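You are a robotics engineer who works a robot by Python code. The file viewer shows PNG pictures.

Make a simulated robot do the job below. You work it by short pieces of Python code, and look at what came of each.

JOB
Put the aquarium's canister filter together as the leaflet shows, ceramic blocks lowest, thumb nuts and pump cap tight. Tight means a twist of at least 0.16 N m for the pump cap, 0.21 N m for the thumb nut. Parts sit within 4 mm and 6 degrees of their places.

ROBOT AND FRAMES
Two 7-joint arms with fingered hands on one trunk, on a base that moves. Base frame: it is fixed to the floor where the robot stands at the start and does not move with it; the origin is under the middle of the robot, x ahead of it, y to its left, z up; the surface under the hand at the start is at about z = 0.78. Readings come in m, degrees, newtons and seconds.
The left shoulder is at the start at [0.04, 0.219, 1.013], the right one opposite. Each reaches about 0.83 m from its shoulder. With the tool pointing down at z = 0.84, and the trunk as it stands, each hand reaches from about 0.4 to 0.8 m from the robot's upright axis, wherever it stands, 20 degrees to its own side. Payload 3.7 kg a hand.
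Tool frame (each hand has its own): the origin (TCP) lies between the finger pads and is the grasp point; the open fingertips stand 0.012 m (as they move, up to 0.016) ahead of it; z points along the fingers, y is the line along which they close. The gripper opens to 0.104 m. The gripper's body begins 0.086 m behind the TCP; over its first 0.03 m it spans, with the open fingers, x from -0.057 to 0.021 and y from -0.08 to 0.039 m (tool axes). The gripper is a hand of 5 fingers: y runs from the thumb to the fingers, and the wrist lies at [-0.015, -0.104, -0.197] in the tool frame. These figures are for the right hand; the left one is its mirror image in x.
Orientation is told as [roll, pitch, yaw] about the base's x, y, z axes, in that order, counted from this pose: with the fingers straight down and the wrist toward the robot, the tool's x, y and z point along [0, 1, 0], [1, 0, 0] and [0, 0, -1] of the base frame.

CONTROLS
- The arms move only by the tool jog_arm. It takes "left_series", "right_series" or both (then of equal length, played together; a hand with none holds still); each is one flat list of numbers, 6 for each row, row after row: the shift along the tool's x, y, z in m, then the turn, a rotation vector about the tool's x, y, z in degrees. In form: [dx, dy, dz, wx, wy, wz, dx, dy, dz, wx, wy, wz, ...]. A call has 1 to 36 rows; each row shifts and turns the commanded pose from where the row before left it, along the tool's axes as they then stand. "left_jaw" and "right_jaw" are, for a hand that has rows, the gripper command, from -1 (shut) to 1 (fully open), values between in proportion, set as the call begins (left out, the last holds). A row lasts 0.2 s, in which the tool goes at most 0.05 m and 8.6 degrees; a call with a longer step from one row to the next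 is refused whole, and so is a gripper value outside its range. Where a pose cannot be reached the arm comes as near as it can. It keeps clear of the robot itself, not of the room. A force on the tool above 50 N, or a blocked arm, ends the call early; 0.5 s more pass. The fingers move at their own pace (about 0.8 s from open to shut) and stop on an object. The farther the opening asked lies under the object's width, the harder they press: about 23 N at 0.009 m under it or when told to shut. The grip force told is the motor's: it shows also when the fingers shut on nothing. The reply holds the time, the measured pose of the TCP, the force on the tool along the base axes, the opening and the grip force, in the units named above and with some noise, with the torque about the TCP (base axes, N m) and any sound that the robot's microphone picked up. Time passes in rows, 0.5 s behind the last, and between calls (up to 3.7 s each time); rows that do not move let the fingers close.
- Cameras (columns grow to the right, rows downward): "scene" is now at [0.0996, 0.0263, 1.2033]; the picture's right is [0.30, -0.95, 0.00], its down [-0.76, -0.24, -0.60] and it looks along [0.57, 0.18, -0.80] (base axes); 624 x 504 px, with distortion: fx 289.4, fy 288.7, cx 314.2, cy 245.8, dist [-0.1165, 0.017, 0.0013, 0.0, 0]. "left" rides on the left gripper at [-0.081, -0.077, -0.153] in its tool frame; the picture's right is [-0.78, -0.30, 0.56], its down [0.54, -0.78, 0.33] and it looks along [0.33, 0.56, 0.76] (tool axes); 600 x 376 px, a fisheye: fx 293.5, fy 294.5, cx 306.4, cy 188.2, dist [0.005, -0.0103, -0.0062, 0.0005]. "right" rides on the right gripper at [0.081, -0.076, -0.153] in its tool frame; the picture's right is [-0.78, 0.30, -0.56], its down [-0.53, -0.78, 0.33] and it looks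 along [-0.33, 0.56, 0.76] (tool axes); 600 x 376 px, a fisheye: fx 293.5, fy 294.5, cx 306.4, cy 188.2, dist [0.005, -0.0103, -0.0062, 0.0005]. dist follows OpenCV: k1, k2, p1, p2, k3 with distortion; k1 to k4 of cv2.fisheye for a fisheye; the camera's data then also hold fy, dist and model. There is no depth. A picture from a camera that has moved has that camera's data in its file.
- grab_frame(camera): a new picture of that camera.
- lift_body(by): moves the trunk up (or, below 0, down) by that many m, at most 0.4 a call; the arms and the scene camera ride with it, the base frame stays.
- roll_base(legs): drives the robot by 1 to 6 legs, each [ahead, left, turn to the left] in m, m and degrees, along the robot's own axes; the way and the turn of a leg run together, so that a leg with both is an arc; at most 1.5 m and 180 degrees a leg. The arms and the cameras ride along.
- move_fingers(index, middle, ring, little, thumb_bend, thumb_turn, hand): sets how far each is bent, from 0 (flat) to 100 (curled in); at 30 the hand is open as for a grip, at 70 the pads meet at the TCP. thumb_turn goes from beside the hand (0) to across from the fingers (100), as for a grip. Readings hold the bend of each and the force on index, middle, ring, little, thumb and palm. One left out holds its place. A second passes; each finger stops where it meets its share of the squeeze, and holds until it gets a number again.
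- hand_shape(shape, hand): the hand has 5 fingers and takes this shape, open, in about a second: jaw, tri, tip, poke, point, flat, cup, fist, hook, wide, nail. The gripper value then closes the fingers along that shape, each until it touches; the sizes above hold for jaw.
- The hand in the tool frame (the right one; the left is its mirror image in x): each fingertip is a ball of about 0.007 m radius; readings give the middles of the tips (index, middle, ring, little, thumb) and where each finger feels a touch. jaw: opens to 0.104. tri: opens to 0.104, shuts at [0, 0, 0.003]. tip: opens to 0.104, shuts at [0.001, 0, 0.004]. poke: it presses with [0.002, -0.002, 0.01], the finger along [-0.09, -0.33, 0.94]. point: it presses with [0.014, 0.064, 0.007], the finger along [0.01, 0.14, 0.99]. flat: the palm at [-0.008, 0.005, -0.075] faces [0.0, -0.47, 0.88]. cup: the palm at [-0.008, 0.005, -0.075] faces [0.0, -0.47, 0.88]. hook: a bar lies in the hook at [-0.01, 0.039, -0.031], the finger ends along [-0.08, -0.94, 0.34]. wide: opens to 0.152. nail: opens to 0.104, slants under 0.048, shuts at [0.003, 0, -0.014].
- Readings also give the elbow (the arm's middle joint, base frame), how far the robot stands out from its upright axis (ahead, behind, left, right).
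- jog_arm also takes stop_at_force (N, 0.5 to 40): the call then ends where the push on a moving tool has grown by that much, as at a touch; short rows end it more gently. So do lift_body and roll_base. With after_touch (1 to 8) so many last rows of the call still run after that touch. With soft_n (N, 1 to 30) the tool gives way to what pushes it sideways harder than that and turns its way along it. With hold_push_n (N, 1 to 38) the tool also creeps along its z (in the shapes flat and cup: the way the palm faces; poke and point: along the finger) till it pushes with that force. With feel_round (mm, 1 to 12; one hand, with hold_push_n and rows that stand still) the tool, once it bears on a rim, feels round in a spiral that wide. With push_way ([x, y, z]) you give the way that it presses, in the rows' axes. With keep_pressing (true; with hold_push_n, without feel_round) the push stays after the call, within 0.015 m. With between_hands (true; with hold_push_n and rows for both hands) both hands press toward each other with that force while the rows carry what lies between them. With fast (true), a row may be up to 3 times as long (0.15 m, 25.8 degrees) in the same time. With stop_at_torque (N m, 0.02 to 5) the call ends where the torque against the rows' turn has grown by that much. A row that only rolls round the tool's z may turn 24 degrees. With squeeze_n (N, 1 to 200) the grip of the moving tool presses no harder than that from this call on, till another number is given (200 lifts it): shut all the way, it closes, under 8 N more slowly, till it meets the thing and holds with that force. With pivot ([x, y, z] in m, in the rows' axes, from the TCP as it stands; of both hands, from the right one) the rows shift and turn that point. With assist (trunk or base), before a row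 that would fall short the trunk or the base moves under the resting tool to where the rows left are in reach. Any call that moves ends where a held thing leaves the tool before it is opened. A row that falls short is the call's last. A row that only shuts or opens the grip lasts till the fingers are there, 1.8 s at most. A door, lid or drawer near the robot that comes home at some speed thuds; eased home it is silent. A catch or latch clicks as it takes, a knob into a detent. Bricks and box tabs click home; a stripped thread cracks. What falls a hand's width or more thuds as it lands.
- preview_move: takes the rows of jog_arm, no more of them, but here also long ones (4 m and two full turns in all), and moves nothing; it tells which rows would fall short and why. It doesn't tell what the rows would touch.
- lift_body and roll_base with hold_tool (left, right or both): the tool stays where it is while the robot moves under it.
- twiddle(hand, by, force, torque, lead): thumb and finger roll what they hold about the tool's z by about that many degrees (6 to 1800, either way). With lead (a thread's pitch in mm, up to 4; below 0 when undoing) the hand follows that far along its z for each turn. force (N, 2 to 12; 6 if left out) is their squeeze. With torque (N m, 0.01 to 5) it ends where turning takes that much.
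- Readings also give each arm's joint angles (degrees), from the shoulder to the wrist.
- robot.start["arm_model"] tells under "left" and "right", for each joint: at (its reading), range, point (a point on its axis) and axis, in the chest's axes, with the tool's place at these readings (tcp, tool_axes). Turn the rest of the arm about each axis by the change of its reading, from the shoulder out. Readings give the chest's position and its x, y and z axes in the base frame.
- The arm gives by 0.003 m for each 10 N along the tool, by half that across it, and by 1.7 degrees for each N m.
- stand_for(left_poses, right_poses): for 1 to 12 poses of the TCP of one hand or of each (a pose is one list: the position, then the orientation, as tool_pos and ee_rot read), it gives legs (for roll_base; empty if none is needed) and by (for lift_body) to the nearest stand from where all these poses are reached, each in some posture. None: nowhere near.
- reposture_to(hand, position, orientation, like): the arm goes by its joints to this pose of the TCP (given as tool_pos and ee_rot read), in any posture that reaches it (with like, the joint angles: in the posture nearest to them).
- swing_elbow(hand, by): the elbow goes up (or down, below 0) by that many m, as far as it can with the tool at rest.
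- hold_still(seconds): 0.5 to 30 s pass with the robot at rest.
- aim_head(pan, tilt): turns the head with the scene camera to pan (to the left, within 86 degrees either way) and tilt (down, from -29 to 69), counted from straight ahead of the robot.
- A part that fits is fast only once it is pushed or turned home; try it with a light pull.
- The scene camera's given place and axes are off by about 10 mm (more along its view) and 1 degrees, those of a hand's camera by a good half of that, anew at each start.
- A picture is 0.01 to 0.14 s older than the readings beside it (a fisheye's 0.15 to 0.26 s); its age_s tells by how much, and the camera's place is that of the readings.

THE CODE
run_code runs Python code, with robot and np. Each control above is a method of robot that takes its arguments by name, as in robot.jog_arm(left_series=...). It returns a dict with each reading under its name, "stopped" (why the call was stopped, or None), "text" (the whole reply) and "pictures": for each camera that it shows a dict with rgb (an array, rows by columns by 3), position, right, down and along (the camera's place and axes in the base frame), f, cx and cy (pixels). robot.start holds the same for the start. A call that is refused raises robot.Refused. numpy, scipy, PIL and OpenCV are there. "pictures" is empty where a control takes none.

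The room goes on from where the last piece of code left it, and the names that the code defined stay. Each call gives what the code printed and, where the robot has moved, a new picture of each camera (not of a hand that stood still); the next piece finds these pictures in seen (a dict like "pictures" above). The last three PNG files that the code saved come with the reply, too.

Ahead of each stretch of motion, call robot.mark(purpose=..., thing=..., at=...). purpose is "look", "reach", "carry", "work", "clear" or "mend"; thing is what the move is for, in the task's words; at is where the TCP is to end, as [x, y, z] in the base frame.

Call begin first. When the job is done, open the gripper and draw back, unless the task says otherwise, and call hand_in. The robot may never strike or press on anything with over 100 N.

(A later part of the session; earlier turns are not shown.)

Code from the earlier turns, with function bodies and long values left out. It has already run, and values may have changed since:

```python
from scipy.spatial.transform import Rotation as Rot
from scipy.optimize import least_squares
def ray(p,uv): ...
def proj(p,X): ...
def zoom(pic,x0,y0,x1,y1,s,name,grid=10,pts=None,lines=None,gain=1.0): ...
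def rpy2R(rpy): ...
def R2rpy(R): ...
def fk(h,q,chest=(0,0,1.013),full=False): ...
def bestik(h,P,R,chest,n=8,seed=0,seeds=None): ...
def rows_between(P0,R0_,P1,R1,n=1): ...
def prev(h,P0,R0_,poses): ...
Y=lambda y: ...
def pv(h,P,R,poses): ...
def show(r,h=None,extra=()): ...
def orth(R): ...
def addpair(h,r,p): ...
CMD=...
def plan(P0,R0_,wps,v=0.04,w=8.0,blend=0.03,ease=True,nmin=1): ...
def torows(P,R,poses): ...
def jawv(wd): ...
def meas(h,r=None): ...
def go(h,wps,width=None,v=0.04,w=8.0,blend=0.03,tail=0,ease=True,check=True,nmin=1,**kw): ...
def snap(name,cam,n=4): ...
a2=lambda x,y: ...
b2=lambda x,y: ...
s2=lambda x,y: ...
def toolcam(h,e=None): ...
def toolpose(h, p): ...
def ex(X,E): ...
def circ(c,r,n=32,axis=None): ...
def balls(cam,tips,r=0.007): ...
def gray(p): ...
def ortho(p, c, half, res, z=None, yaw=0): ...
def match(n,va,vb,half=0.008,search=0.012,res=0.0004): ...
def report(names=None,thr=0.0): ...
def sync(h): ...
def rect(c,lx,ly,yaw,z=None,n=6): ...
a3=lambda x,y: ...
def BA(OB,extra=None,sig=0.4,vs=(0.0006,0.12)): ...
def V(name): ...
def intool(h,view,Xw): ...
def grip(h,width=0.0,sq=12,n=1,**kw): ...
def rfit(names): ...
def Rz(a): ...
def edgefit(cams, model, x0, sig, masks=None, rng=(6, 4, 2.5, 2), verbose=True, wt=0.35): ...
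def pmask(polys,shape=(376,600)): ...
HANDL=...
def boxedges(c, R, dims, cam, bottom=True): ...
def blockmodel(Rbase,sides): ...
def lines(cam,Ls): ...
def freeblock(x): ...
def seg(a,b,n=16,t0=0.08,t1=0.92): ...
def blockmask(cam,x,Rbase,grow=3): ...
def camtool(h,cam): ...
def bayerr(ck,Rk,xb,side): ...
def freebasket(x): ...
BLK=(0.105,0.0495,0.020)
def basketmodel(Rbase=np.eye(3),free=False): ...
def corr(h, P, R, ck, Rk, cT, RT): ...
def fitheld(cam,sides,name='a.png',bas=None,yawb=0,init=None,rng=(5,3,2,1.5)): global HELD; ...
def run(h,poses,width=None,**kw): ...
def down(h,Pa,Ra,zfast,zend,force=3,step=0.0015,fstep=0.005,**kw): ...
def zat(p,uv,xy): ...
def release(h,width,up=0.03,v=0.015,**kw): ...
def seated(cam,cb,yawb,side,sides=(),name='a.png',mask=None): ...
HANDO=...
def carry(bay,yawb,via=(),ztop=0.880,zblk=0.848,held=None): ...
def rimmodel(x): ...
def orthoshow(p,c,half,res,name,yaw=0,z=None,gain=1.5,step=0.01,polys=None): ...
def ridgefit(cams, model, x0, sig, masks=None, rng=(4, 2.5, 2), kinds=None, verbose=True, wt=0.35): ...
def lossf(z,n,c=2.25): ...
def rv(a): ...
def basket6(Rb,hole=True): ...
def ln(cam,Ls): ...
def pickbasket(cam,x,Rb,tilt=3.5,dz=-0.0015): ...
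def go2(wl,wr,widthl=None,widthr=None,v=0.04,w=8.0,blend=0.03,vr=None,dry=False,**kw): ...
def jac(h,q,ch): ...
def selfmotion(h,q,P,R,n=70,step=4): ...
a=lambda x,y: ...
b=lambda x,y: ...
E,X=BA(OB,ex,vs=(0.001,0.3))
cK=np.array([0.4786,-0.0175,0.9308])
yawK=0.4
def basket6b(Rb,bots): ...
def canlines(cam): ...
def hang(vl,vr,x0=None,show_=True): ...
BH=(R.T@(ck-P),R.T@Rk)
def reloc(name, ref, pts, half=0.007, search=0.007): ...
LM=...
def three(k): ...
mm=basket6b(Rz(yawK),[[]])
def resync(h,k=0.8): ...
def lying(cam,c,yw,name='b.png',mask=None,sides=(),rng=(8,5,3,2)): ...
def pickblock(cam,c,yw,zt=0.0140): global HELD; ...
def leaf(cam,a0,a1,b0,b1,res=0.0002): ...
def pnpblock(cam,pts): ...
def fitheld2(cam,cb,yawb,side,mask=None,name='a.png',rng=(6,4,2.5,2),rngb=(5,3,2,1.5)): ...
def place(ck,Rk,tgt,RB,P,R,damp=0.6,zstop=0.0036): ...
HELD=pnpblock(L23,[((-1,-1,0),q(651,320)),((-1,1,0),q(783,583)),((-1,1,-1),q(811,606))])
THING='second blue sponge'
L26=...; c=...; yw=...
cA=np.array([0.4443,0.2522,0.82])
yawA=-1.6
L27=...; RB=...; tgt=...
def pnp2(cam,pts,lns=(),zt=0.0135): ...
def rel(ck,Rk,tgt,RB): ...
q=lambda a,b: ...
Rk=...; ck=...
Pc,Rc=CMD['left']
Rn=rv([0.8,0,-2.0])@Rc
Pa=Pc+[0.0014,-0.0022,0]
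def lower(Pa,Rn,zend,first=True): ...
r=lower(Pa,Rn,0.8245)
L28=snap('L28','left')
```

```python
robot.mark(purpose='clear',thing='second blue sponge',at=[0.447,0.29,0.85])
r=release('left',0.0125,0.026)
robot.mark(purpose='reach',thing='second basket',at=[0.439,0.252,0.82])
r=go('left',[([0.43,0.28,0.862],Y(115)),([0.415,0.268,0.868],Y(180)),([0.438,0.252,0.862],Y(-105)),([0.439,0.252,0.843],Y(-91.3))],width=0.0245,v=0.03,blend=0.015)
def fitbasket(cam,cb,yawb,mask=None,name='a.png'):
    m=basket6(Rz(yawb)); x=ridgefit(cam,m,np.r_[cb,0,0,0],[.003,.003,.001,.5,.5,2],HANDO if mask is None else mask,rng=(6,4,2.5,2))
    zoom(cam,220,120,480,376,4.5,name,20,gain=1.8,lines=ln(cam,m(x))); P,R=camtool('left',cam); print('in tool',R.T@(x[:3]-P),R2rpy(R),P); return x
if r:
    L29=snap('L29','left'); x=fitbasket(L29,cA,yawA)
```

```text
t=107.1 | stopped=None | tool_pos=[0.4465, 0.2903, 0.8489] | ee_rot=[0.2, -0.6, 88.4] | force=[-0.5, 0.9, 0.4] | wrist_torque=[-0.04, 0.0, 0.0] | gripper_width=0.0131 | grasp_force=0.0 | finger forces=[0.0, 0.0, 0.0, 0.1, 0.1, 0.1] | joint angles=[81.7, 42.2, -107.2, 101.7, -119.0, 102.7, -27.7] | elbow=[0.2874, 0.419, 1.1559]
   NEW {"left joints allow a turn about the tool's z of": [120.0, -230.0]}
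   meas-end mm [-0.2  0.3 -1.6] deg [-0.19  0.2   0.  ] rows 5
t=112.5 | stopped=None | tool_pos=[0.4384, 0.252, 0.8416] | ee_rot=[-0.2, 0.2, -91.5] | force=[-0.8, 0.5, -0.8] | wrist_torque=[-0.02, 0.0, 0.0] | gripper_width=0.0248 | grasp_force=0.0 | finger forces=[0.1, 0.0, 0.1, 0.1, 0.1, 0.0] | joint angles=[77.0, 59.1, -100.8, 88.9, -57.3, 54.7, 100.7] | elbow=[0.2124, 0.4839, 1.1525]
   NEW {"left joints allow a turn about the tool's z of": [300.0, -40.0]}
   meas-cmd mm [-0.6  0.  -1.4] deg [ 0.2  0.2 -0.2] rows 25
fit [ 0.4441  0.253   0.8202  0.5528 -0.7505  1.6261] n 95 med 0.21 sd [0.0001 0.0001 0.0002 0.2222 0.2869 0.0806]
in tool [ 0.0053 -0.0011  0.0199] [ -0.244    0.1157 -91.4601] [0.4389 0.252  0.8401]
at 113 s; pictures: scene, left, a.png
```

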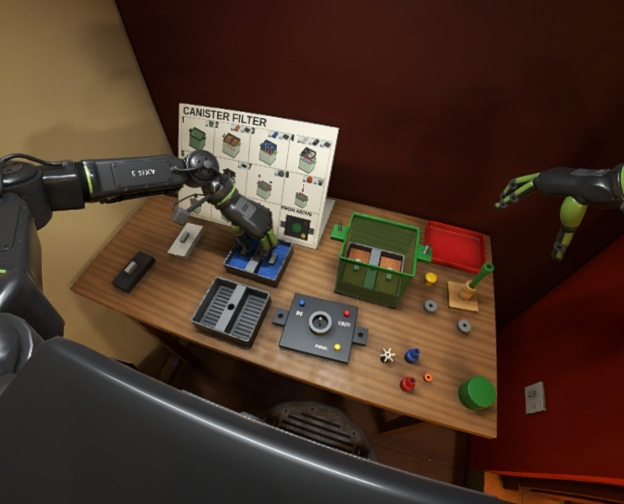

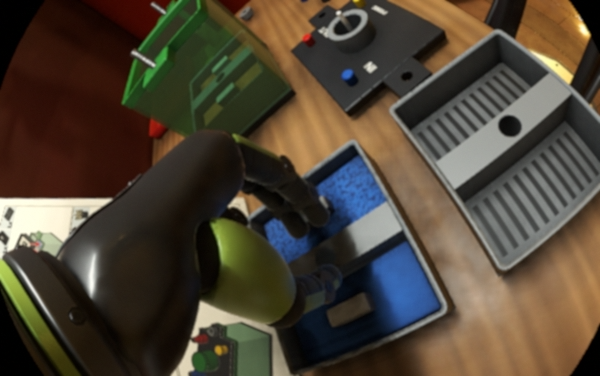

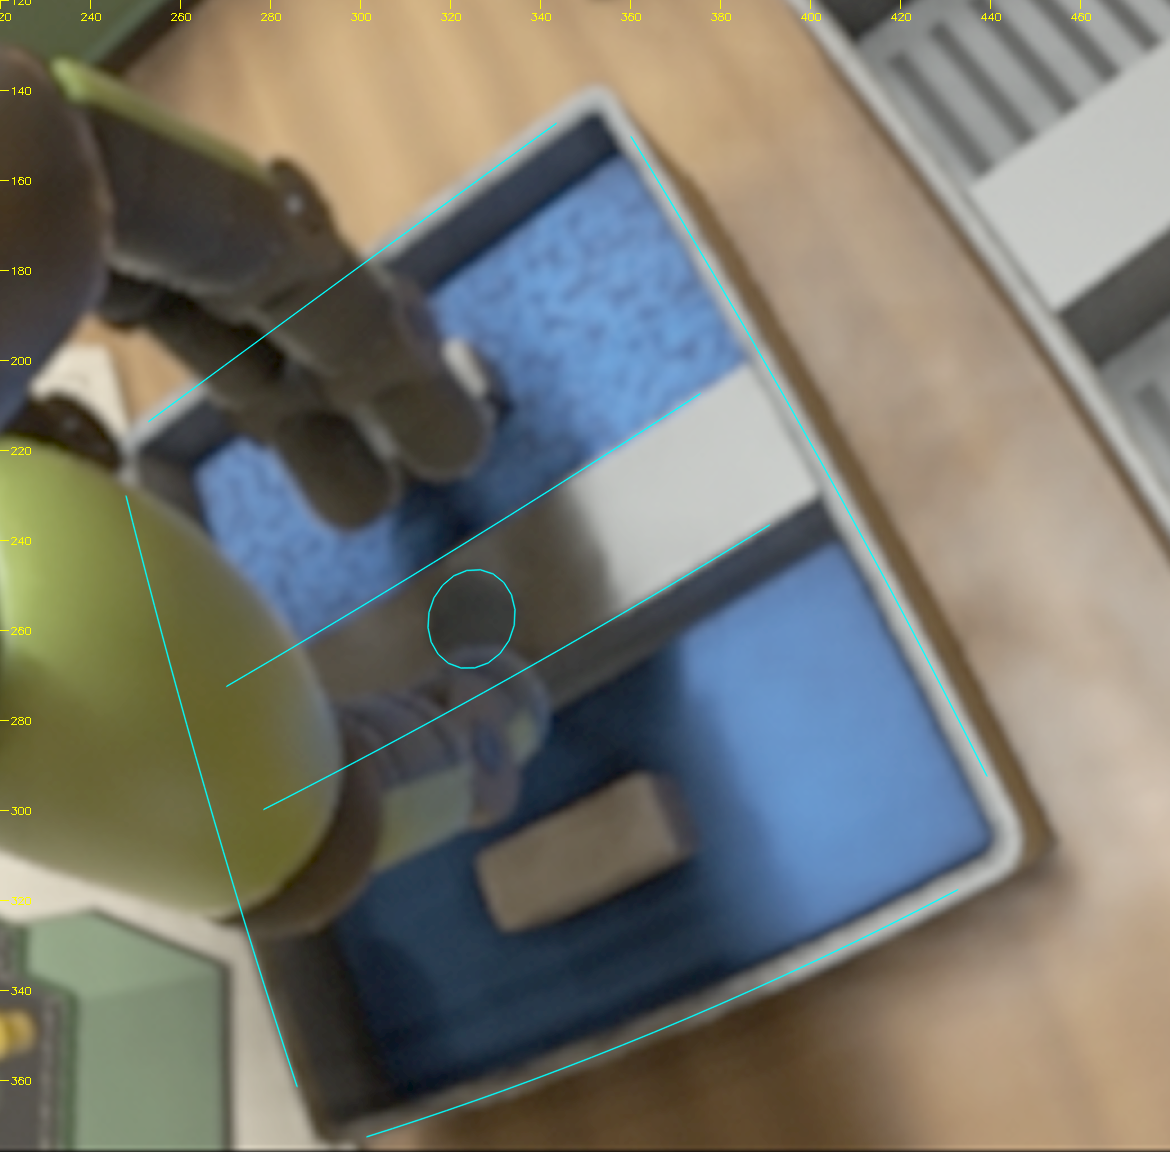

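```python
def pickbasket(cam,x,Rb,dz=-0.0013):
    P,R=camtool('left',cam); Rk=rv(x[3:6]*[0.3,0.3,1])@Rb
    RT=Rk@Y(-90); PT=x[:3]+Rk@[-0.005,0.0,dz]
    Pc,Rc=CMD['left']; Pn=Pc+(PT-P); Rn=RT@R.T@Rc
    return go('left',[(Pn+[0,0,0.013],Rn),(Pn,Rn)],v=0.008,w=3,blend=0.003)
def tocanister(cam,x,Rb,via):
    global BH
    P,R=camtool('left',cam); m=basket6(Rb); x=ridgefit(cam,m,x,[.003,.003,.002,.7,.7,2],HANDL,rng=(5,3,2))
    BH=(R.T@(x[:3]-P),R.T@rv(x[3:6])@Rb); print('BH',BH[0],Rot.from_matrix(BH[1]@Y(-90)).as_rotvec(degrees=True))
    dy=Rot.from_matrix(Y(-90)@BH[1]).as_rotvec(degrees=True)[2]
    RT=rpy2R([0.7,-0.3,-90+yawK-dy]); PT=cK+[-0.0005,-0.0005,0.047]-RT@BH[0]; Pc,Rc=CMD['left']
    robot.mark(purpose='carry',thing=THING,at=[float(PT[0]),float(PT[1]),ZEND])
    return go('left',[(Pc+[0,0,0.07],Rc)]+[(np.array(p),RT) for p in via]+[(PT+[0,0,0.042],RT),(PT,RT)],v=0.028,blend=0.045)
r=pickbasket(L29,x,Rz(yawA))
if r['left_force'][2]<4 and max(r['left_finger forces'])<3:
    r=grip('left',0,23,n=2)
    if r['left_grasp_force']>18 and r['left_gripper_width']>0.011:
        L30=snap('L30','left'); THING='second basket with the sponges'; ZEND=0.874
        r=tocanister(L30,x,Rz(yawA),[[0.455,0.19,1.015]])
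        if r:
            three(31); ck,Rk,P,R=hang('L31','R31',show_=False)
            zoom(V('L31'),330,120,490,376,4,'a.png',20,gain=1.8); zoom(V('R31'),120,10,270,170,6,'b.png',20,gain=1.9)
```

```text
t=113.8 | stopped=None | tool_pos=[0.4408, 0.2541, 0.8206] | ee_rot=[0.1, 0.4, -89.9] | force=[-0.4, 0.2, 0.8] | wrist_torque=[0.0, 0.02, 0.0] | gripper_width=0.0251 | grasp_force=0.0 | finger forces=[0.0, 0.2, 0.0, 0.0, 0.1, 0.0] | joint angles=[74.5, 58.5, -101.0, 87.5, -57.5, 51.8, 99.8] | elbow=[0.2151, 0.4792, 1.1437]
   NEW {"left joints allow a turn about the tool's z of": [300.0, -30.0]}
   meas-cmd mm [ 1.6  1.1 -1.2] deg [ 0.35  0.37 -0.08] rows 5
t=115.1 | stopped=None | tool_pos=[0.4404, 0.2545, 0.8204] | ee_rot=[0.1, 0.4, -89.9] | force=[-0.5, 0.0, -0.7] | wrist_torque=[-0.02, 0.03, 0.03] | gripper_width=0.0159 | grasp_force=22.7 | finger forces=[11.9, 9.6, 0.0, 0.0, 21.6, 0.1] | joint angles=[74.4, 58.6, -101.0, 87.5, -57.5, 51.7, 99.7] | elbow=[0.2131, 0.4787, 1.1431] | fingertips=[[-0.0102, 0.0143, 0.0038], [0.0094, 0.0152, 0.0028], [0.0249, -0.0072, -0.0616], [0.0361, -0.0078, -0.0669], [0.0, -0.0162, 0.0026]]
   NEW {'left_mean force': [-0.1, 0.15, 0.17], 'left_touch': [[-0.0104, 0.0106, 0.0038], [0.0105, 0.0102, 0.0029], None, None, [0.0001, -0.0117, 0.0038]], 'right_mean force': [-0.35, 0.06, -0.28], "left joints allow a turn about the tool's z of": [300.0, -30.0]}
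fit [ 0.4453  0.2543  0.8219  0.6231 -1.7913  0.7838] n 60 med 0.18 sd [0.0001 0.0001 0.0001 0.1878 0.1987 0.0857]
BH [ 0.0053 -0.0009 -0.0026] [0.4676 1.667  1.0072]
t=119.2 | stopped=None | tool_pos=[0.47, -0.0191, 0.9713] | ee_rot=[0.8, -0.1, -88.9] | force=[-0.4, -0.7, -0.8] | wrist_torque=[-0.02, 0.02, -0.02] | gripper_width=0.0151 | grasp_force=22.9 | finger forces=[11.9, 9.5, 0.0, 0.0, 21.4, 0.0] | joint angles=[93.7, 25.8, -100.2, 90.6, -67.9, 48.1, 146.6] | elbow=[0.3332, 0.3421, 1.2138]
   NEW {'left_touch': [[-0.0069, 0.0105, 0.0039], [0.0088, 0.0105, 0.0032], None, None, [-0.0005, -0.0124, 0.0033]], "left joints allow a turn about the tool's z of": [320.0, -10.0]}
   meas-cmd mm [-2.8 -0.1 -3.9] deg [ 0.2  -0.1  -0.31] rows 18
reloc L31 15 [-0.9  0.9 -0.3] [-0.1   0.3   0.09] rms 0.1
reloc R31 18 [-0.6  0.2  0.8] [ 0.01 -0.08  0.12] rms 0.08
reloc S31 12 [-0.1 -0.1  0.2] [ 0.    0.03 -0.03] rms 0.09
fit [ 0.4766 -0.018   0.9745  1.0145  1.1584  0.099 ] n 57 med 0.22 sd [0.0001 0.0001 0.0002 0.2531 0.2298 0.0956]
fit [ 0.4767 -0.0181  0.9744  0.7005  1.0853  0.0143] n 142 med 0.29 sd [0.0001 0.0001 0.0001 0.1658 0.1744 0.0759]
left top [-2.  -0.5 43.7] bottom [-1.2  0.5  3.8] rot [ 1.46 -1.13 -0.39] in tool [ 0.006  -0.0015 -0.0025]
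both top [-1.9 -0.6 43.6] bottom [-1.   0.2  3.6] rot [ 1.14 -1.2  -0.47] in tool [ 0.0061 -0.0014 -0.0023]
at 119 s; pictures: scene, left, a.png, b.png
```

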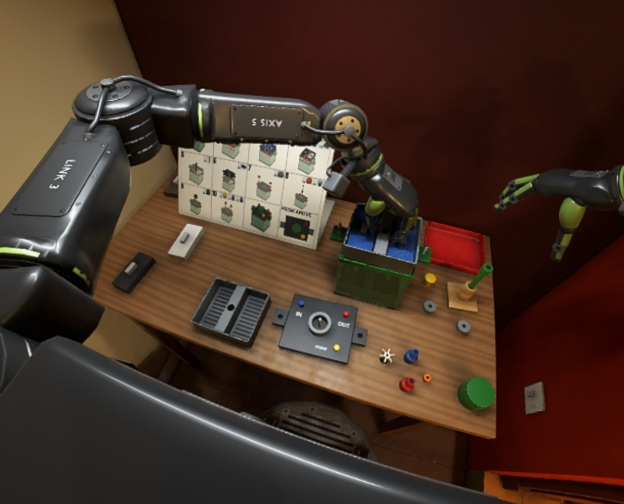

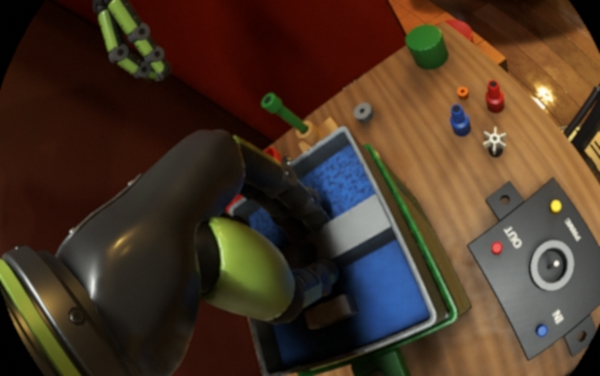

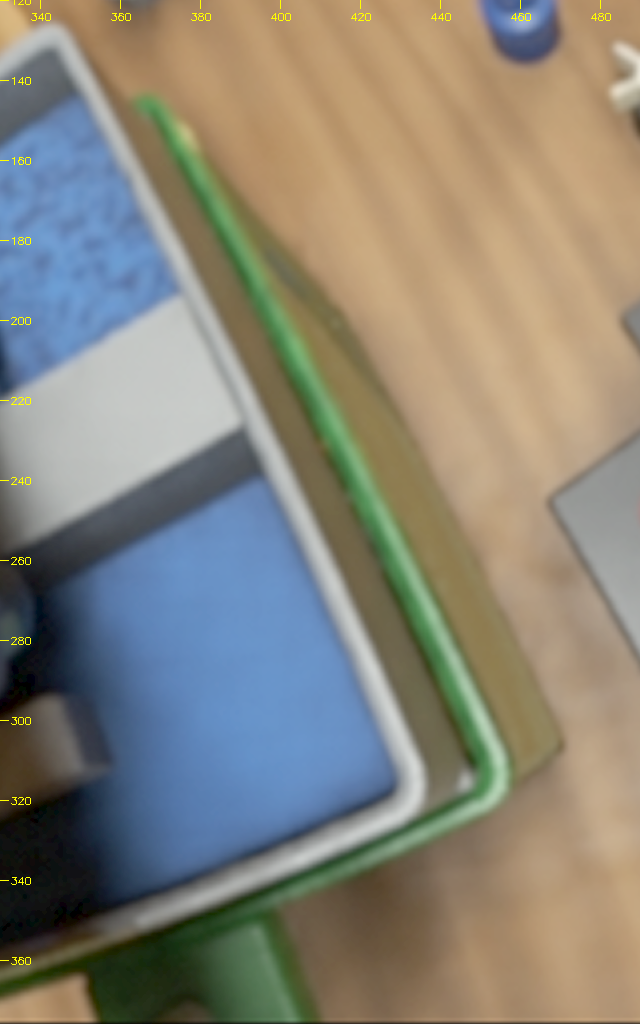

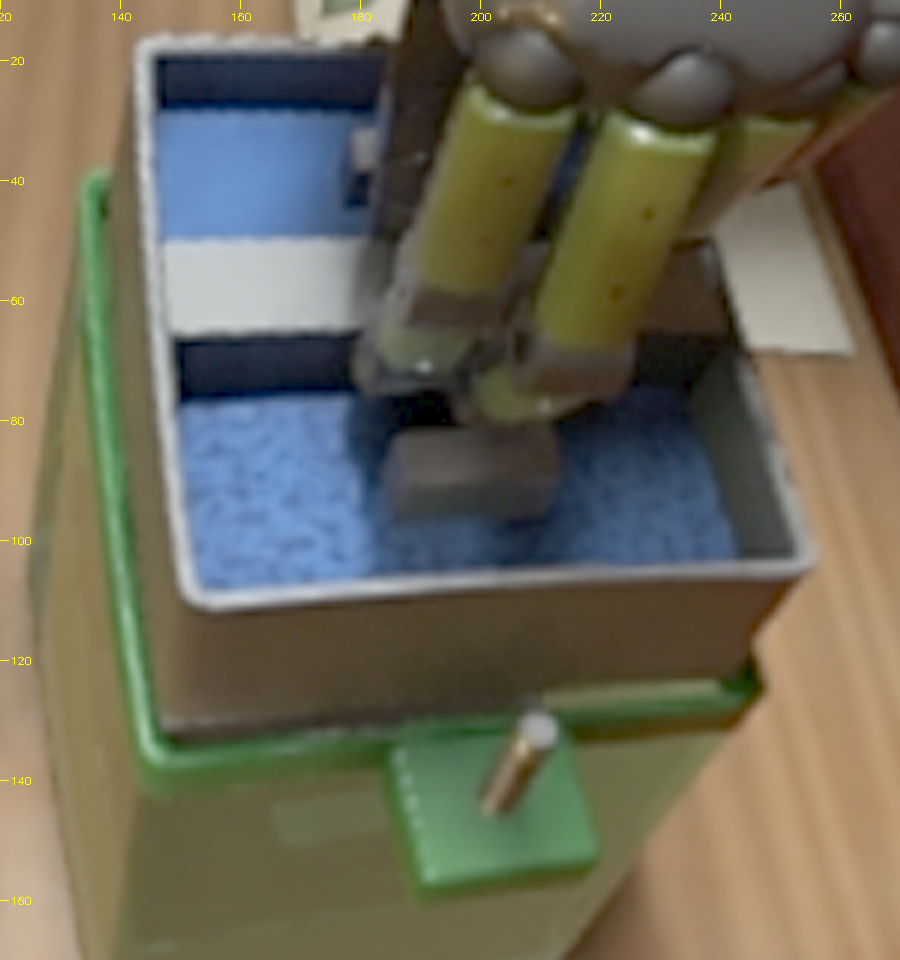

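```python
def insert(P,R,ck,Rk,ztop,force=5):
    Pa,Ra=corr('left',P,R,ck,Rk,np.r_[cK[:2]+[-0.0003,-0.0002],ck[2]],Rz(yawK)); D=ck[2]-ztop
    ds=list(np.r_[0,0,.002,.004,.006,.009])+list(np.linspace(.013,D-.005,int(np.ceil((D-.018)/.005))+1))+list(D-.005+np.arange(1,8)*.0015)
    r=run('left',[(Pa+[0,0,-d],Ra) for d in ds],stop_at_force=force)
    if r['stopped']: CMD['left']=(np.r_[Pa[:2],r['left_tool_pos'][2]+0.003],Ra)
    return r
r=insert(P,R,ck,rv([1.1,-0.9,-0.43])@Rz(yawK),0.876)
snap('R32','right'); snap('L32','left'); reloc('R32','R2',LM); xs=np.r_[cK[:2],0.876,0,0,0]
zoom(V('R32'),120,0,290,190,5,'b.png',20,gain=1.9,lines=ln(V('R32'),mm(xs)));
```

```text
t=126.0 | stopped=stopped in row 31 (left hand): the force on the tool changed by as much as was asked; the commanded pose now lies on the row's line, as far along as the tool got | tool_pos=[0.4741, -0.019, 0.8741] | ee_rot=[-0.2, -1.0, -88.3] | force=[-1.4, -0.2, 0.1] | wrist_torque=[-0.02, 0.03, 0.03] | gripper_width=0.0147 | grasp_force=22.9 | finger forces=[12.2, 9.9, 0.0, 0.0, 22.2, 0.0] | joint angles=[82.6, 23.7, -103.0, 84.4, -70.8, 41.0, 140.0] | elbow=[0.3318, 0.3296, 1.1561]
   NEW {'left_touch': [[-0.008, 0.0089, 0.0036], [0.0104, 0.0101, 0.0025], None, None, [-0.0004, -0.0121, 0.0032]], "left joints allow a turn about the tool's z of": [330.0, -10.0], 'stopped in row 31 (left hand)': "the force on the tool changed by as much as was asked; the commanded pose now lies on the row's line, as far along as the tool got"}
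   meas-end mm [-0.3 -0.3  2.7] deg [ 0.37 -0.02 -0.15] rows 31
reloc R32 19 [-0.6  0.5  0.6] [ 0.04 -0.03  0.12] rms 0.12
at 126 s; pictures: scene, left, b.png
```

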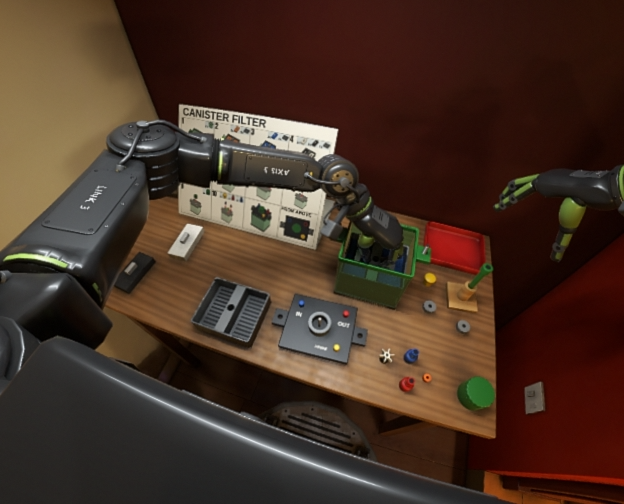

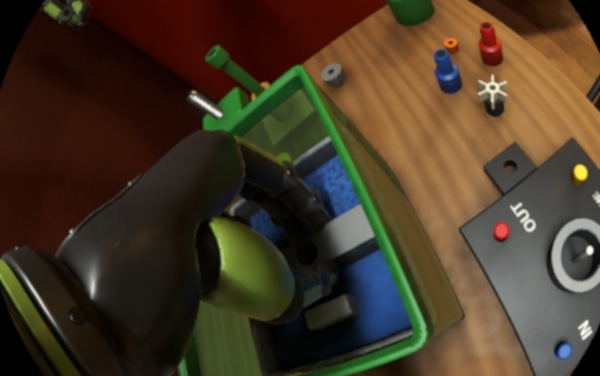

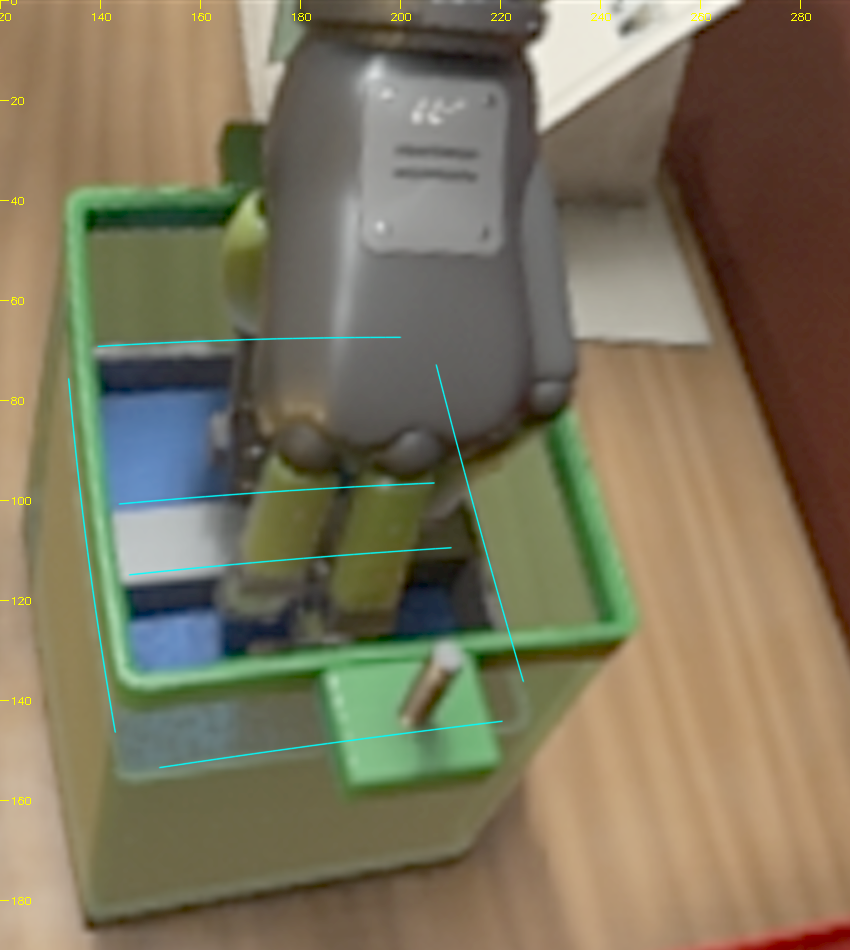

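```python
robot.mark(purpose='clear',thing='second basket',at=[0.474,-0.019,0.985])
P,R=CMD['left']; poses=[(P,R)]+plan(P,R,[(P+[0,0,0.11],R)],v=0.025)
r=run('left',poses,width=0.022)
snap('L33','left'); reloc('L33','L15',LM); zoom(V('L33'),230,110,480,376,4,'a.png',20,gain=1.9,lines=ln(V('L33'),mm(xs)))
A=np.zeros((2,2)); b=np.zeros(2)
for v,uv in(('L26',(540,12)),('S0',(139,60)),('S1',(150,87)),('L0',(60,131)),('S15',(149,84))):
    p=V(v); d=ray(p,uv)[:2]; d/=np.linalg.norm(d); M=np.eye(2)-np.outer(d,d); A+=M; b+=M@p['position'][:2]; print(v,p['position'][:2],d)
print('wall corner',np.linalg.solve(A,b))
P,R=CMD['left']
seq=[([.45,.2,1.0],-88),([.437,.464,.87],-86),([.437,.464,.815],-86),([.437,.464,.88],-86),([.295,.214,.88],-89),([.295,.214,.82],-89),([.295,.214,.87],-89),([.31,.5425,.87],-94),([.31,.5425,.815],-94),([.31,.5425,.88],-94),([.295,.29,.88],-89),([.295,.29,.82],-89),([.295,.29,.85],-89),([.29,.252,.85],-90),([.29,.252,.82],-90),([.29,.252,.9],-90),([.42,.17,1.02],-90),([.475,-.017,1.02],-90),([.475,-.017,.915],-90)]
print(pv('left',P,R,[(p,Y(y)) for p,y in seq]))
```

```text
t=128.2 | stopped=None | tool_pos=[0.4732, -0.0206, 0.9823] | ee_rot=[-0.2, -1.0, -88.3] | force=[0.1, -0.2, -0.1] | wrist_torque=[0.02, 0.01, 0.01] | gripper_width=0.0231 | grasp_force=0.1 | finger forces=[0.0, 0.0, 0.1, 0.1, 0.0, 0.0] | joint angles=[93.7, 25.9, -98.6, 89.5, -66.3, 49.4, 146.2] | elbow=[0.3349, 0.3391, 1.215]
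   NEW {"left joints allow a turn about the tool's z of": [320.0, -30.0]}
   meas-end mm [-1.2 -1.9 -4.8] deg [ 0.37 -0.02 -0.15] rows 7
reloc L33 12 [4.8 0.5 2.4] [-0.09  0.14  0.23] rms 0.14
L26 [0.525  0.5487] [0.7928 0.6095]
S0 [0.0966 0.0112] [0.6788 0.7343]
S1 [0.0981 0.0115] [0.6807 0.7325]
L0 [0.2451 0.2145] [0.7158 0.6983]
S15 [0.1006 0.0077] [0.6797 0.7335]
wall corner [0.7764 0.74  ]
every row is in reach
at 128 s; pictures: scene, left, a.png
```

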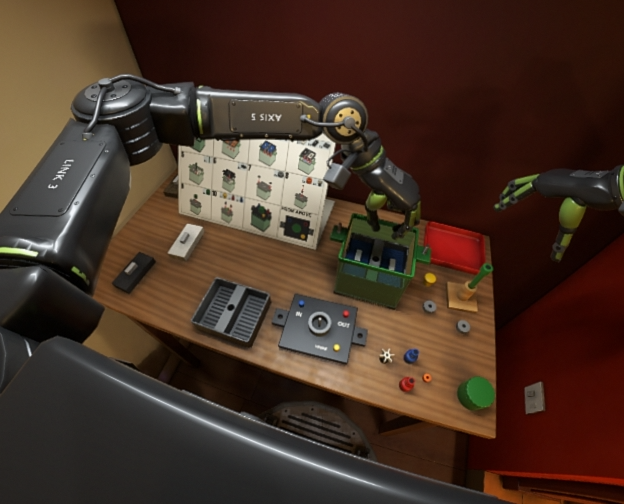

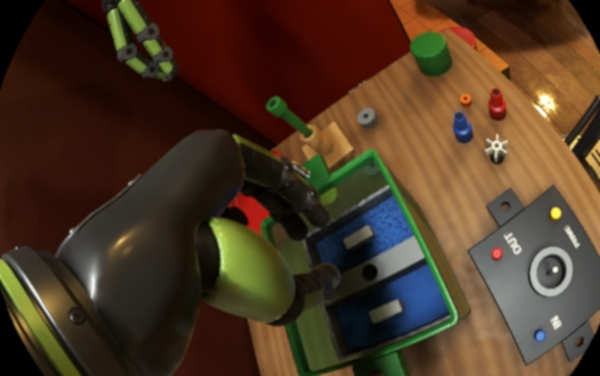

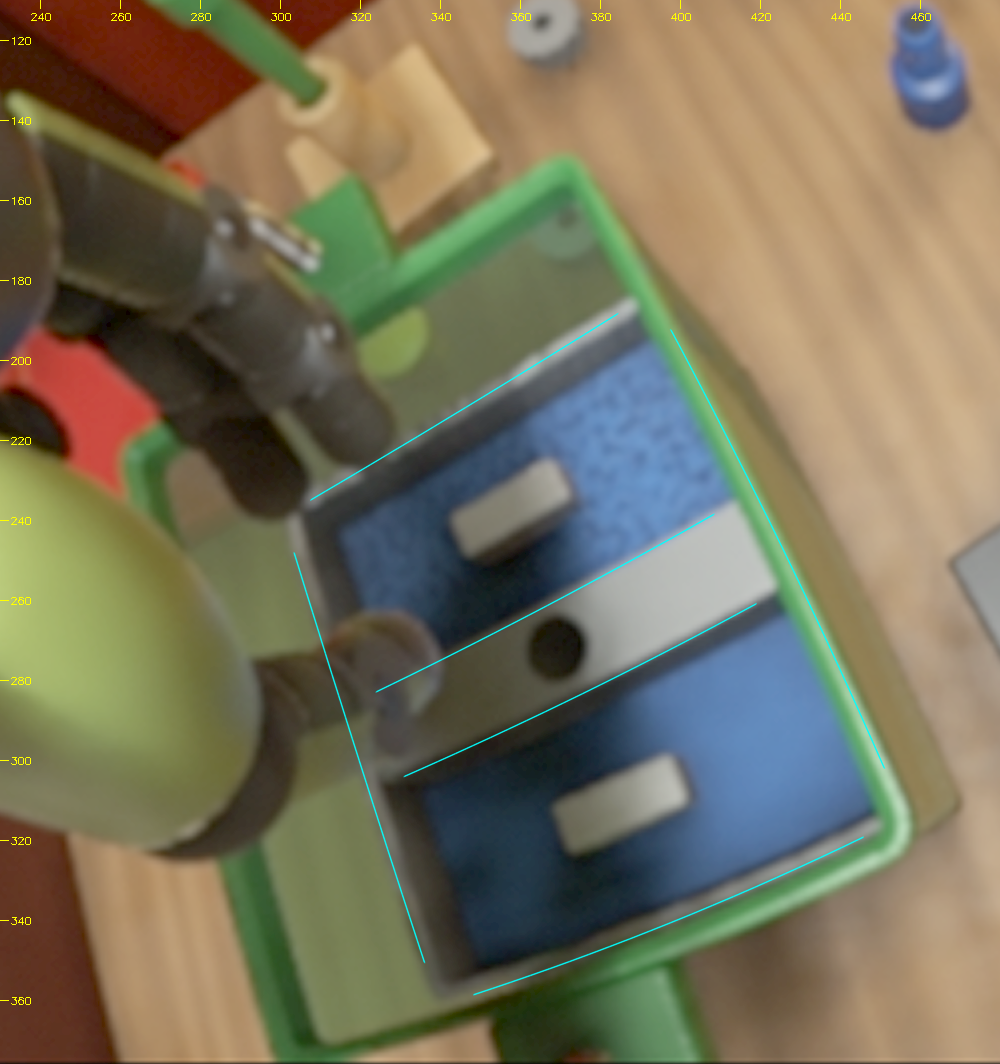

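```python
resync('left',0.6)
THING='white floss pad'
robot.mark(purpose='reach',thing=THING,at=[0.437,0.464,0.815])
r=go('left',[([0.46,0.13,1.0],Y(-88)),([0.437,0.462,0.89],Y(-86)),([0.437,0.462,0.838],Y(-86))],width=0.03,v=0.04,blend=0.06)
print(r['stands out']); L34=snap('L34','left'); c,yw=lying(L34,[.4365,.4636],3.1)
```

```text
t=132.4 | stopped=None | tool_pos=[0.4329, 0.4621, 0.8377] | ee_rot=[0.1, -0.1, -86.2] | force=[0.0, 1.0, -0.1] | wrist_torque=[0.0, 0.01, -0.01] | gripper_width=0.03 | grasp_force=0.1 | finger forces=[0.1, 0.0, 0.1, 0.0, 0.1, 0.1] | joint angles=[72.6, 66.7, -96.9, 58.2, -45.1, 74.9, 71.4] | elbow=[0.1759, 0.4991, 1.1484]
   NEW {"left joints allow a turn about the tool's z of": [270.0, -60.0]}
   meas-cmd mm [-4.1  0.1 -0.3] deg [-0.09 -0.11 -0.2 ] rows 16
[0.561, 0.321, 0.627, 0.57]
fit [ 0.4369  0.462   0.8006 -1.6418 -0.0297  0.2845] n 70 med 0.19 sd [0.0001 0.0003 0.0007 0.4791 0.354  0.1871]
in tool [ 0.0036 -0.0016  0.0379] yaw 3.3844933025351622 hand [ -0.0757  -0.1399 -86.1267]
at 132 s; pictures: scene, left, b.png
```

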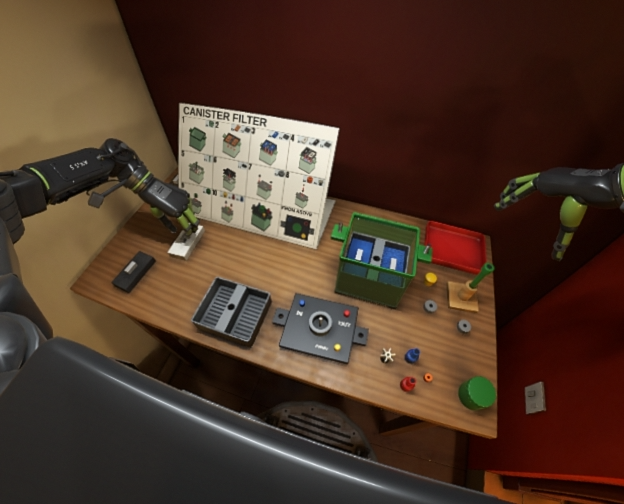

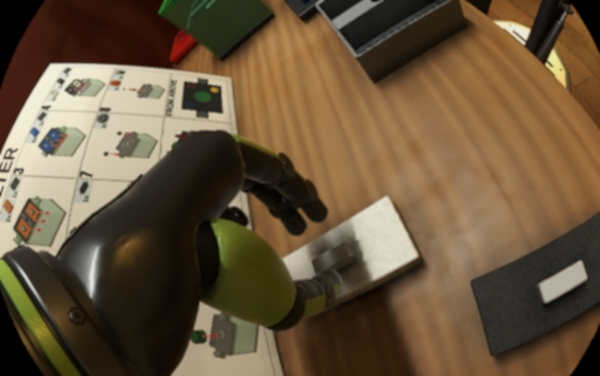

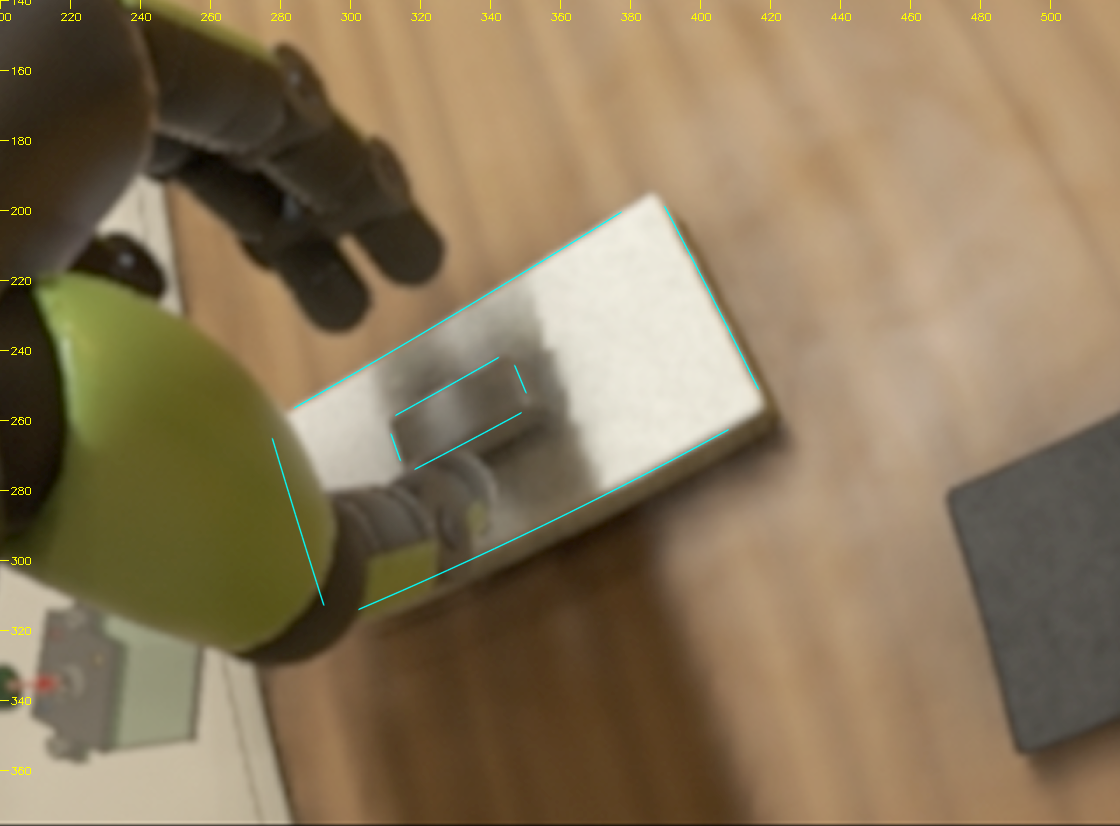

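```python
r=pickblock(L34,c+[0,0,0.0007],yw,zt=0.0137)
cB=np.array([X['Bh'][0],X['Bh'][1],0.82]); yawB=-0.2; print(cB)
if r and r['left_grasp_force']>9:
    r=carry(cB+Rz(yawB)@[0,-0.038,0],yawB-1,zblk=0.848)
    if r:
        L35=snap('L35','left'); ck,Rk,tgt,RB,P,R,xb=fitheld2(L35,cB,yawB,-1); zoom(L35,260,150,460,340,5,'b.png',20,gain=1.6)
```

```text
t=133.7 | stopped=None | tool_pos=[0.4392, 0.4624, 0.815] | ee_rot=[-0.1, -0.1, -85.6] | force=[-0.1, -0.1, -0.3] | wrist_torque=[0.01, 0.01, -0.03] | gripper_width=0.03 | grasp_force=0.1 | finger forces=[0.1, 0.0, 0.1, 0.0, 0.0, 0.0] | joint angles=[69.3, 63.2, -96.5, 52.5, -43.4, 74.3, 68.3] | elbow=[0.1902, 0.4927, 1.1369]
   NEW {"left joints allow a turn about the tool's z of": [270.0, -60.0]}
   meas-cmd mm [-1.3 -0.1  0.5] deg [-0.11  0.09 -0.11] rows 5
t=135.0 | stopped=None | tool_pos=[0.4392, 0.4623, 0.8151] | ee_rot=[-0.1, -0.1, -85.6] | force=[-0.6, 0.4, 0.1] | wrist_torque=[-0.02, 0.01, 0.06] | gripper_width=0.0062 | grasp_force=12.4 | finger forces=[4.9, 3.7, 0.0, 0.0, 8.4, 0.0] | joint angles=[69.4, 63.3, -96.5, 52.6, -43.4, 74.3, 68.4] | elbow=[0.1883, 0.4914, 1.1348] | fingertips=[[-0.0089, 0.0086, 0.005], [0.0075, 0.0097, 0.0035], [0.025, -0.0076, -0.0568], [0.0359, -0.0089, -0.0647], [-0.0003, -0.0126, 0.0027]]
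   NEW {'left_mean force': [0.26, 0.14, 0.12], 'left_touch': [[-0.0083, 0.0037, 0.0042], [0.0085, 0.0049, 0.0043], None, None, [-0.0006, -0.0067, 0.0029]], 'right_mean force': [-0.23, -0.03, -0.14], "left joints allow a turn about the tool's z of": [270.0, -60.0]}
[0.2954 0.2522 0.82  ]
t=138.8 | stopped=None | tool_pos=[0.2943, 0.2105, 0.8592] | ee_rot=[-0.1, -0.3, -89.0] | force=[0.0, -0.6, 0.3] | wrist_torque=[0.02, 0.01, 0.0] | gripper_width=0.0056 | grasp_force=12.0 | finger forces=[6.7, 5.7, 0.0, 0.0, 12.5, 0.0] | joint angles=[76.0, 76.2, -105.4, 125.3, -78.5, 41.6, 125.4] | elbow=[0.1274, 0.5205, 1.1681]
   NEW {'left_touch': [[-0.0083, 0.0041, 0.0043], [0.0083, 0.0051, 0.0036], None, None, [-0.0004, -0.0086, 0.0026]], "left joints allow a turn about the tool's z of": [220.0, -20.0]}
   meas-cmd mm [-1.  -1.7 -1.5] deg [-0.3  0.1  0.2] rows 13
fit [ 0.2922  0.2116  0.8491  3.5436 -7.4556  0.4998] n 61 med 0.25 sd [0.0001 0.0002 0.0007 0.3621 0.3017 0.1802]
held [-0.0028 -0.0023  0.0091]
fit [ 0.2947  0.2515  0.8221 -0.1546 -0.0904 -1.2703] n 85 med 0.57 sd [0.0002 0.0001 0.0004 0.2961 0.2624 0.1103]
bottom-bay [ 0.9 -0.8  7.1] top-bay [-1.6 -1.8 26.9] turn [-3.14  7.2  -0.99]
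at 139 s; pictures: scene, left, a.png, b.png
```

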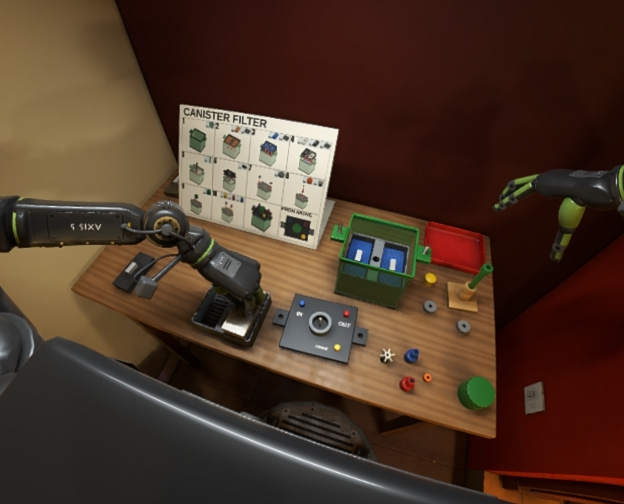

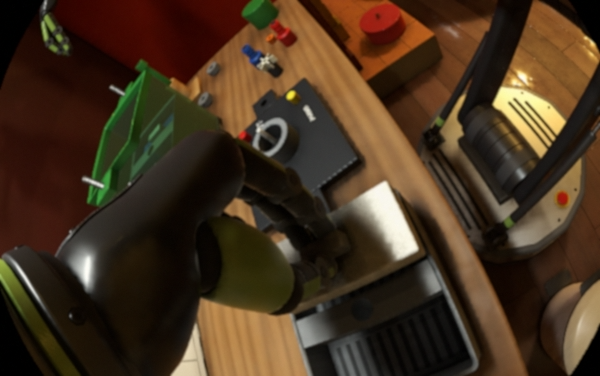

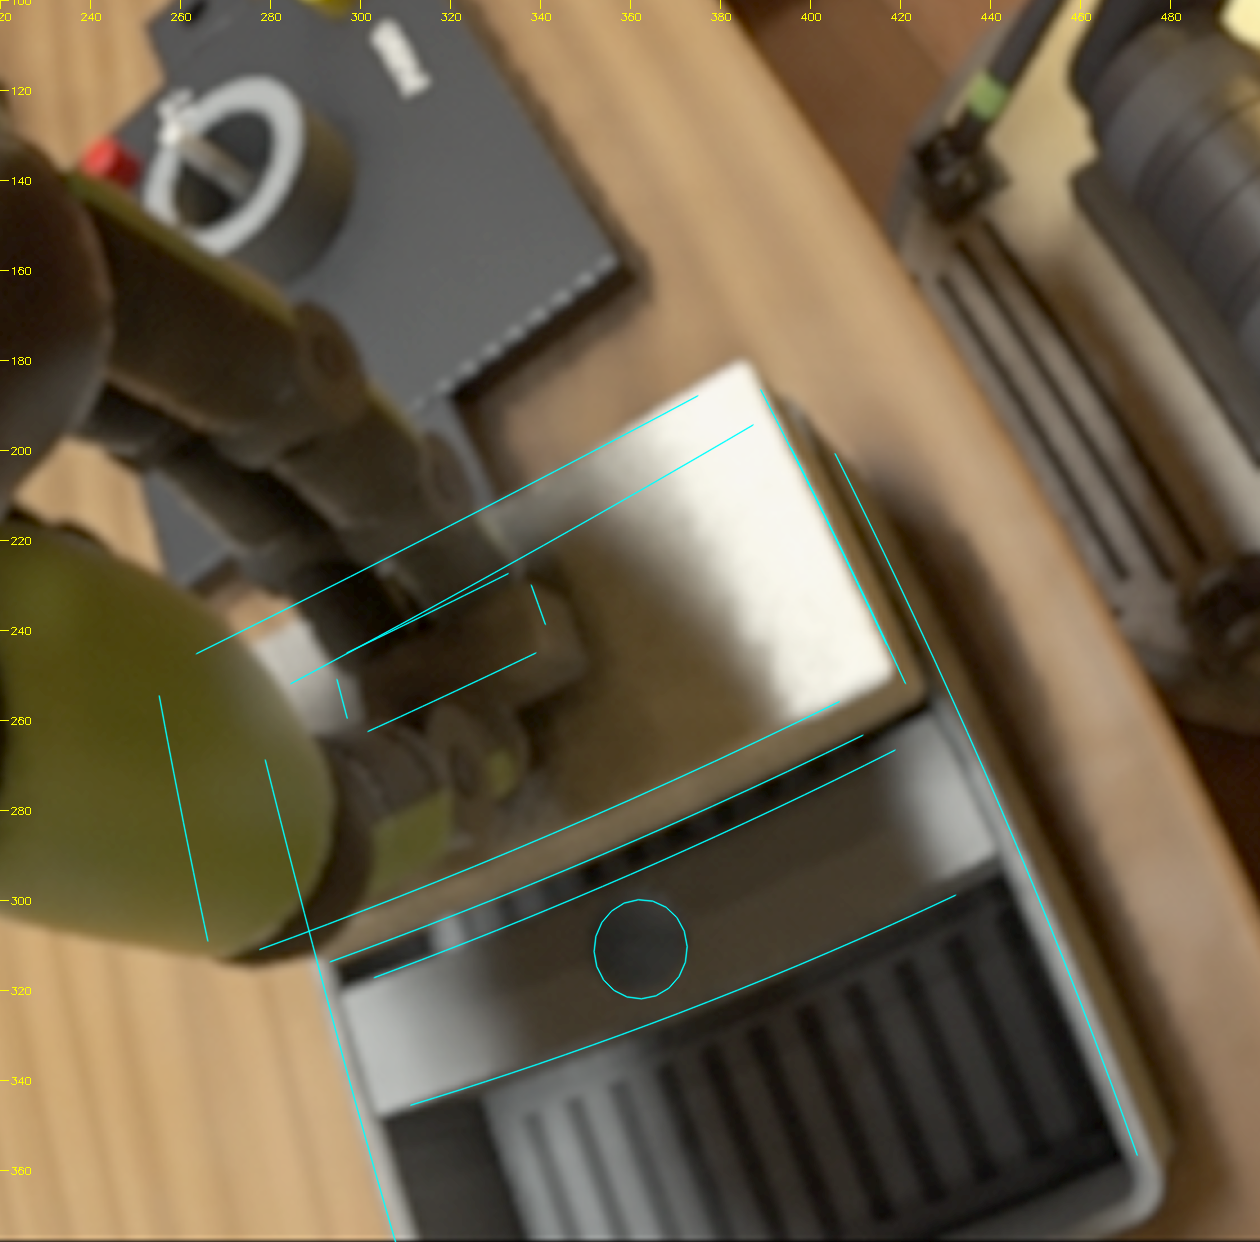

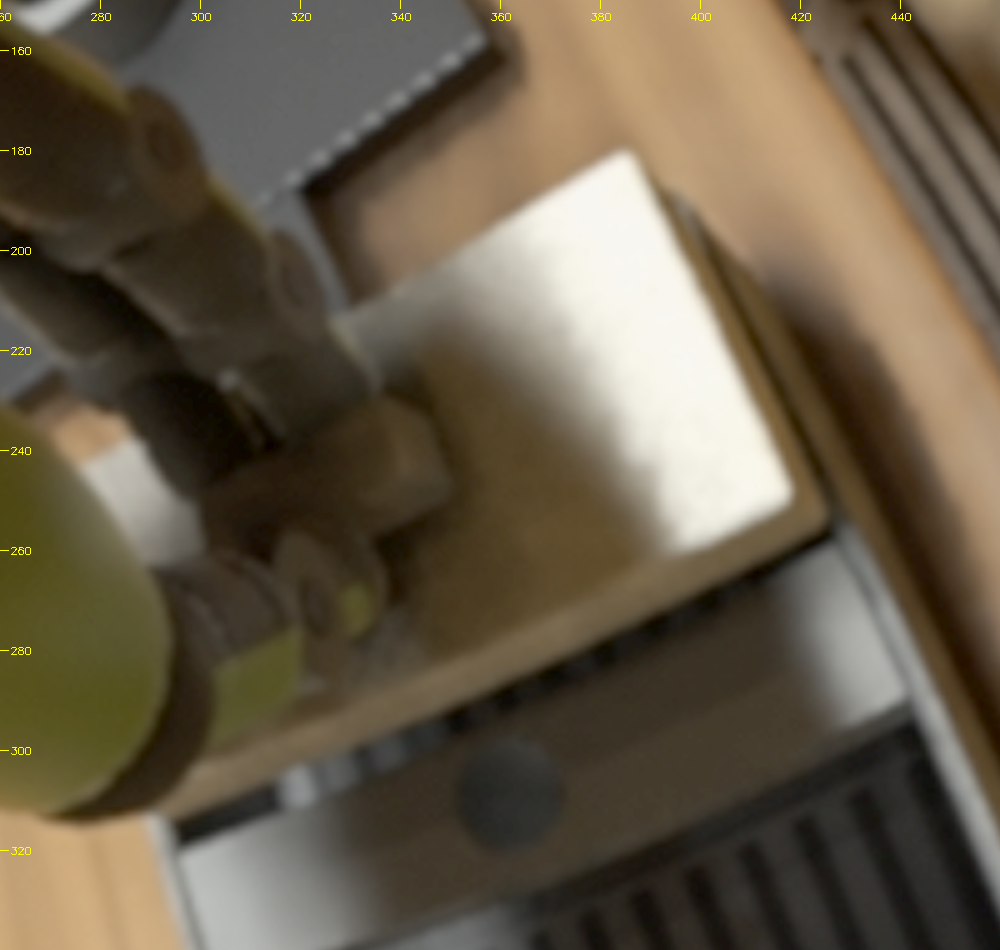

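```python
def pnpbas(cam,pts,cb,yawb):
    L=np.array([list(p)+[0] for p,_ in pts]); U=np.array([u for _,u in pts])
    f=lambda x:np.r_[(x[:3]-cb)/[.003,.003,.001],x[3:]/[.3,.3,2],((proj(cam,L@(rv(x[3:])@Rz(yawb)).T+x[:3])-U)/0.5).ravel()]
    s=least_squares(f,np.r_[cb,0,0,0],x_scale=[.001]*3+[1]*3); print('basket',s.x,(s.fun[6:]*.5).round(1)); return s.x[:3],rv(s.x[3:])@Rz(yawb)
q=lambda a,b:(260+a/5,150+b/5); q2=lambda a,b:(220+a/4.5,100+b/4.5)
ck,Rk=pnp2(L35,[((-1,-1,0),q(630,147)),((-1,1,0),q(795,497)),((-1,1,-1),q(832,524))],[((1,1,-1),(-1,1,-1),q(300,765)),((1,1,-1),(-1,1,-1),q(560,657)),((1,-1,0),(-1,-1,0),q(85,463))])
cb,RB=pnpbas(L35,[((.055,-.0112),q(178,856)),((-.055,-.0112),q(835,541)),((-.055,.0112),q(908,697)),((.055,.0112),q2(378,1115)),((0,0),q(511,793))],cB,yawB)
tgt=cb+RB@[0,-.038,0]; rel(ck,Rk,tgt,RB)
```

```text
[-0.0027  0.0006 -0.0002  1.044   0.0823 -2.7972] [ 0.2 -0.  -0.   0.2 -0.2 -0.2 -0.3  0.3  0.1]
held [-0.0027 -0.0016  0.0137]
basket [ 0.2964  0.2497  0.8177 -0.0151  0.1984  0.3541] [-0.2 -0.3  0.4 -0.2  0.4 -0.4 -0.4  0.2 -0.5  0.7]
bottom-bay [-4.4 -0.6  6.8] top-bay [-4.3 -0.8 26.8] turn [-0.66 -0.13  1.96]
at 139 s; pictures: none, as the robot has not moved
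```

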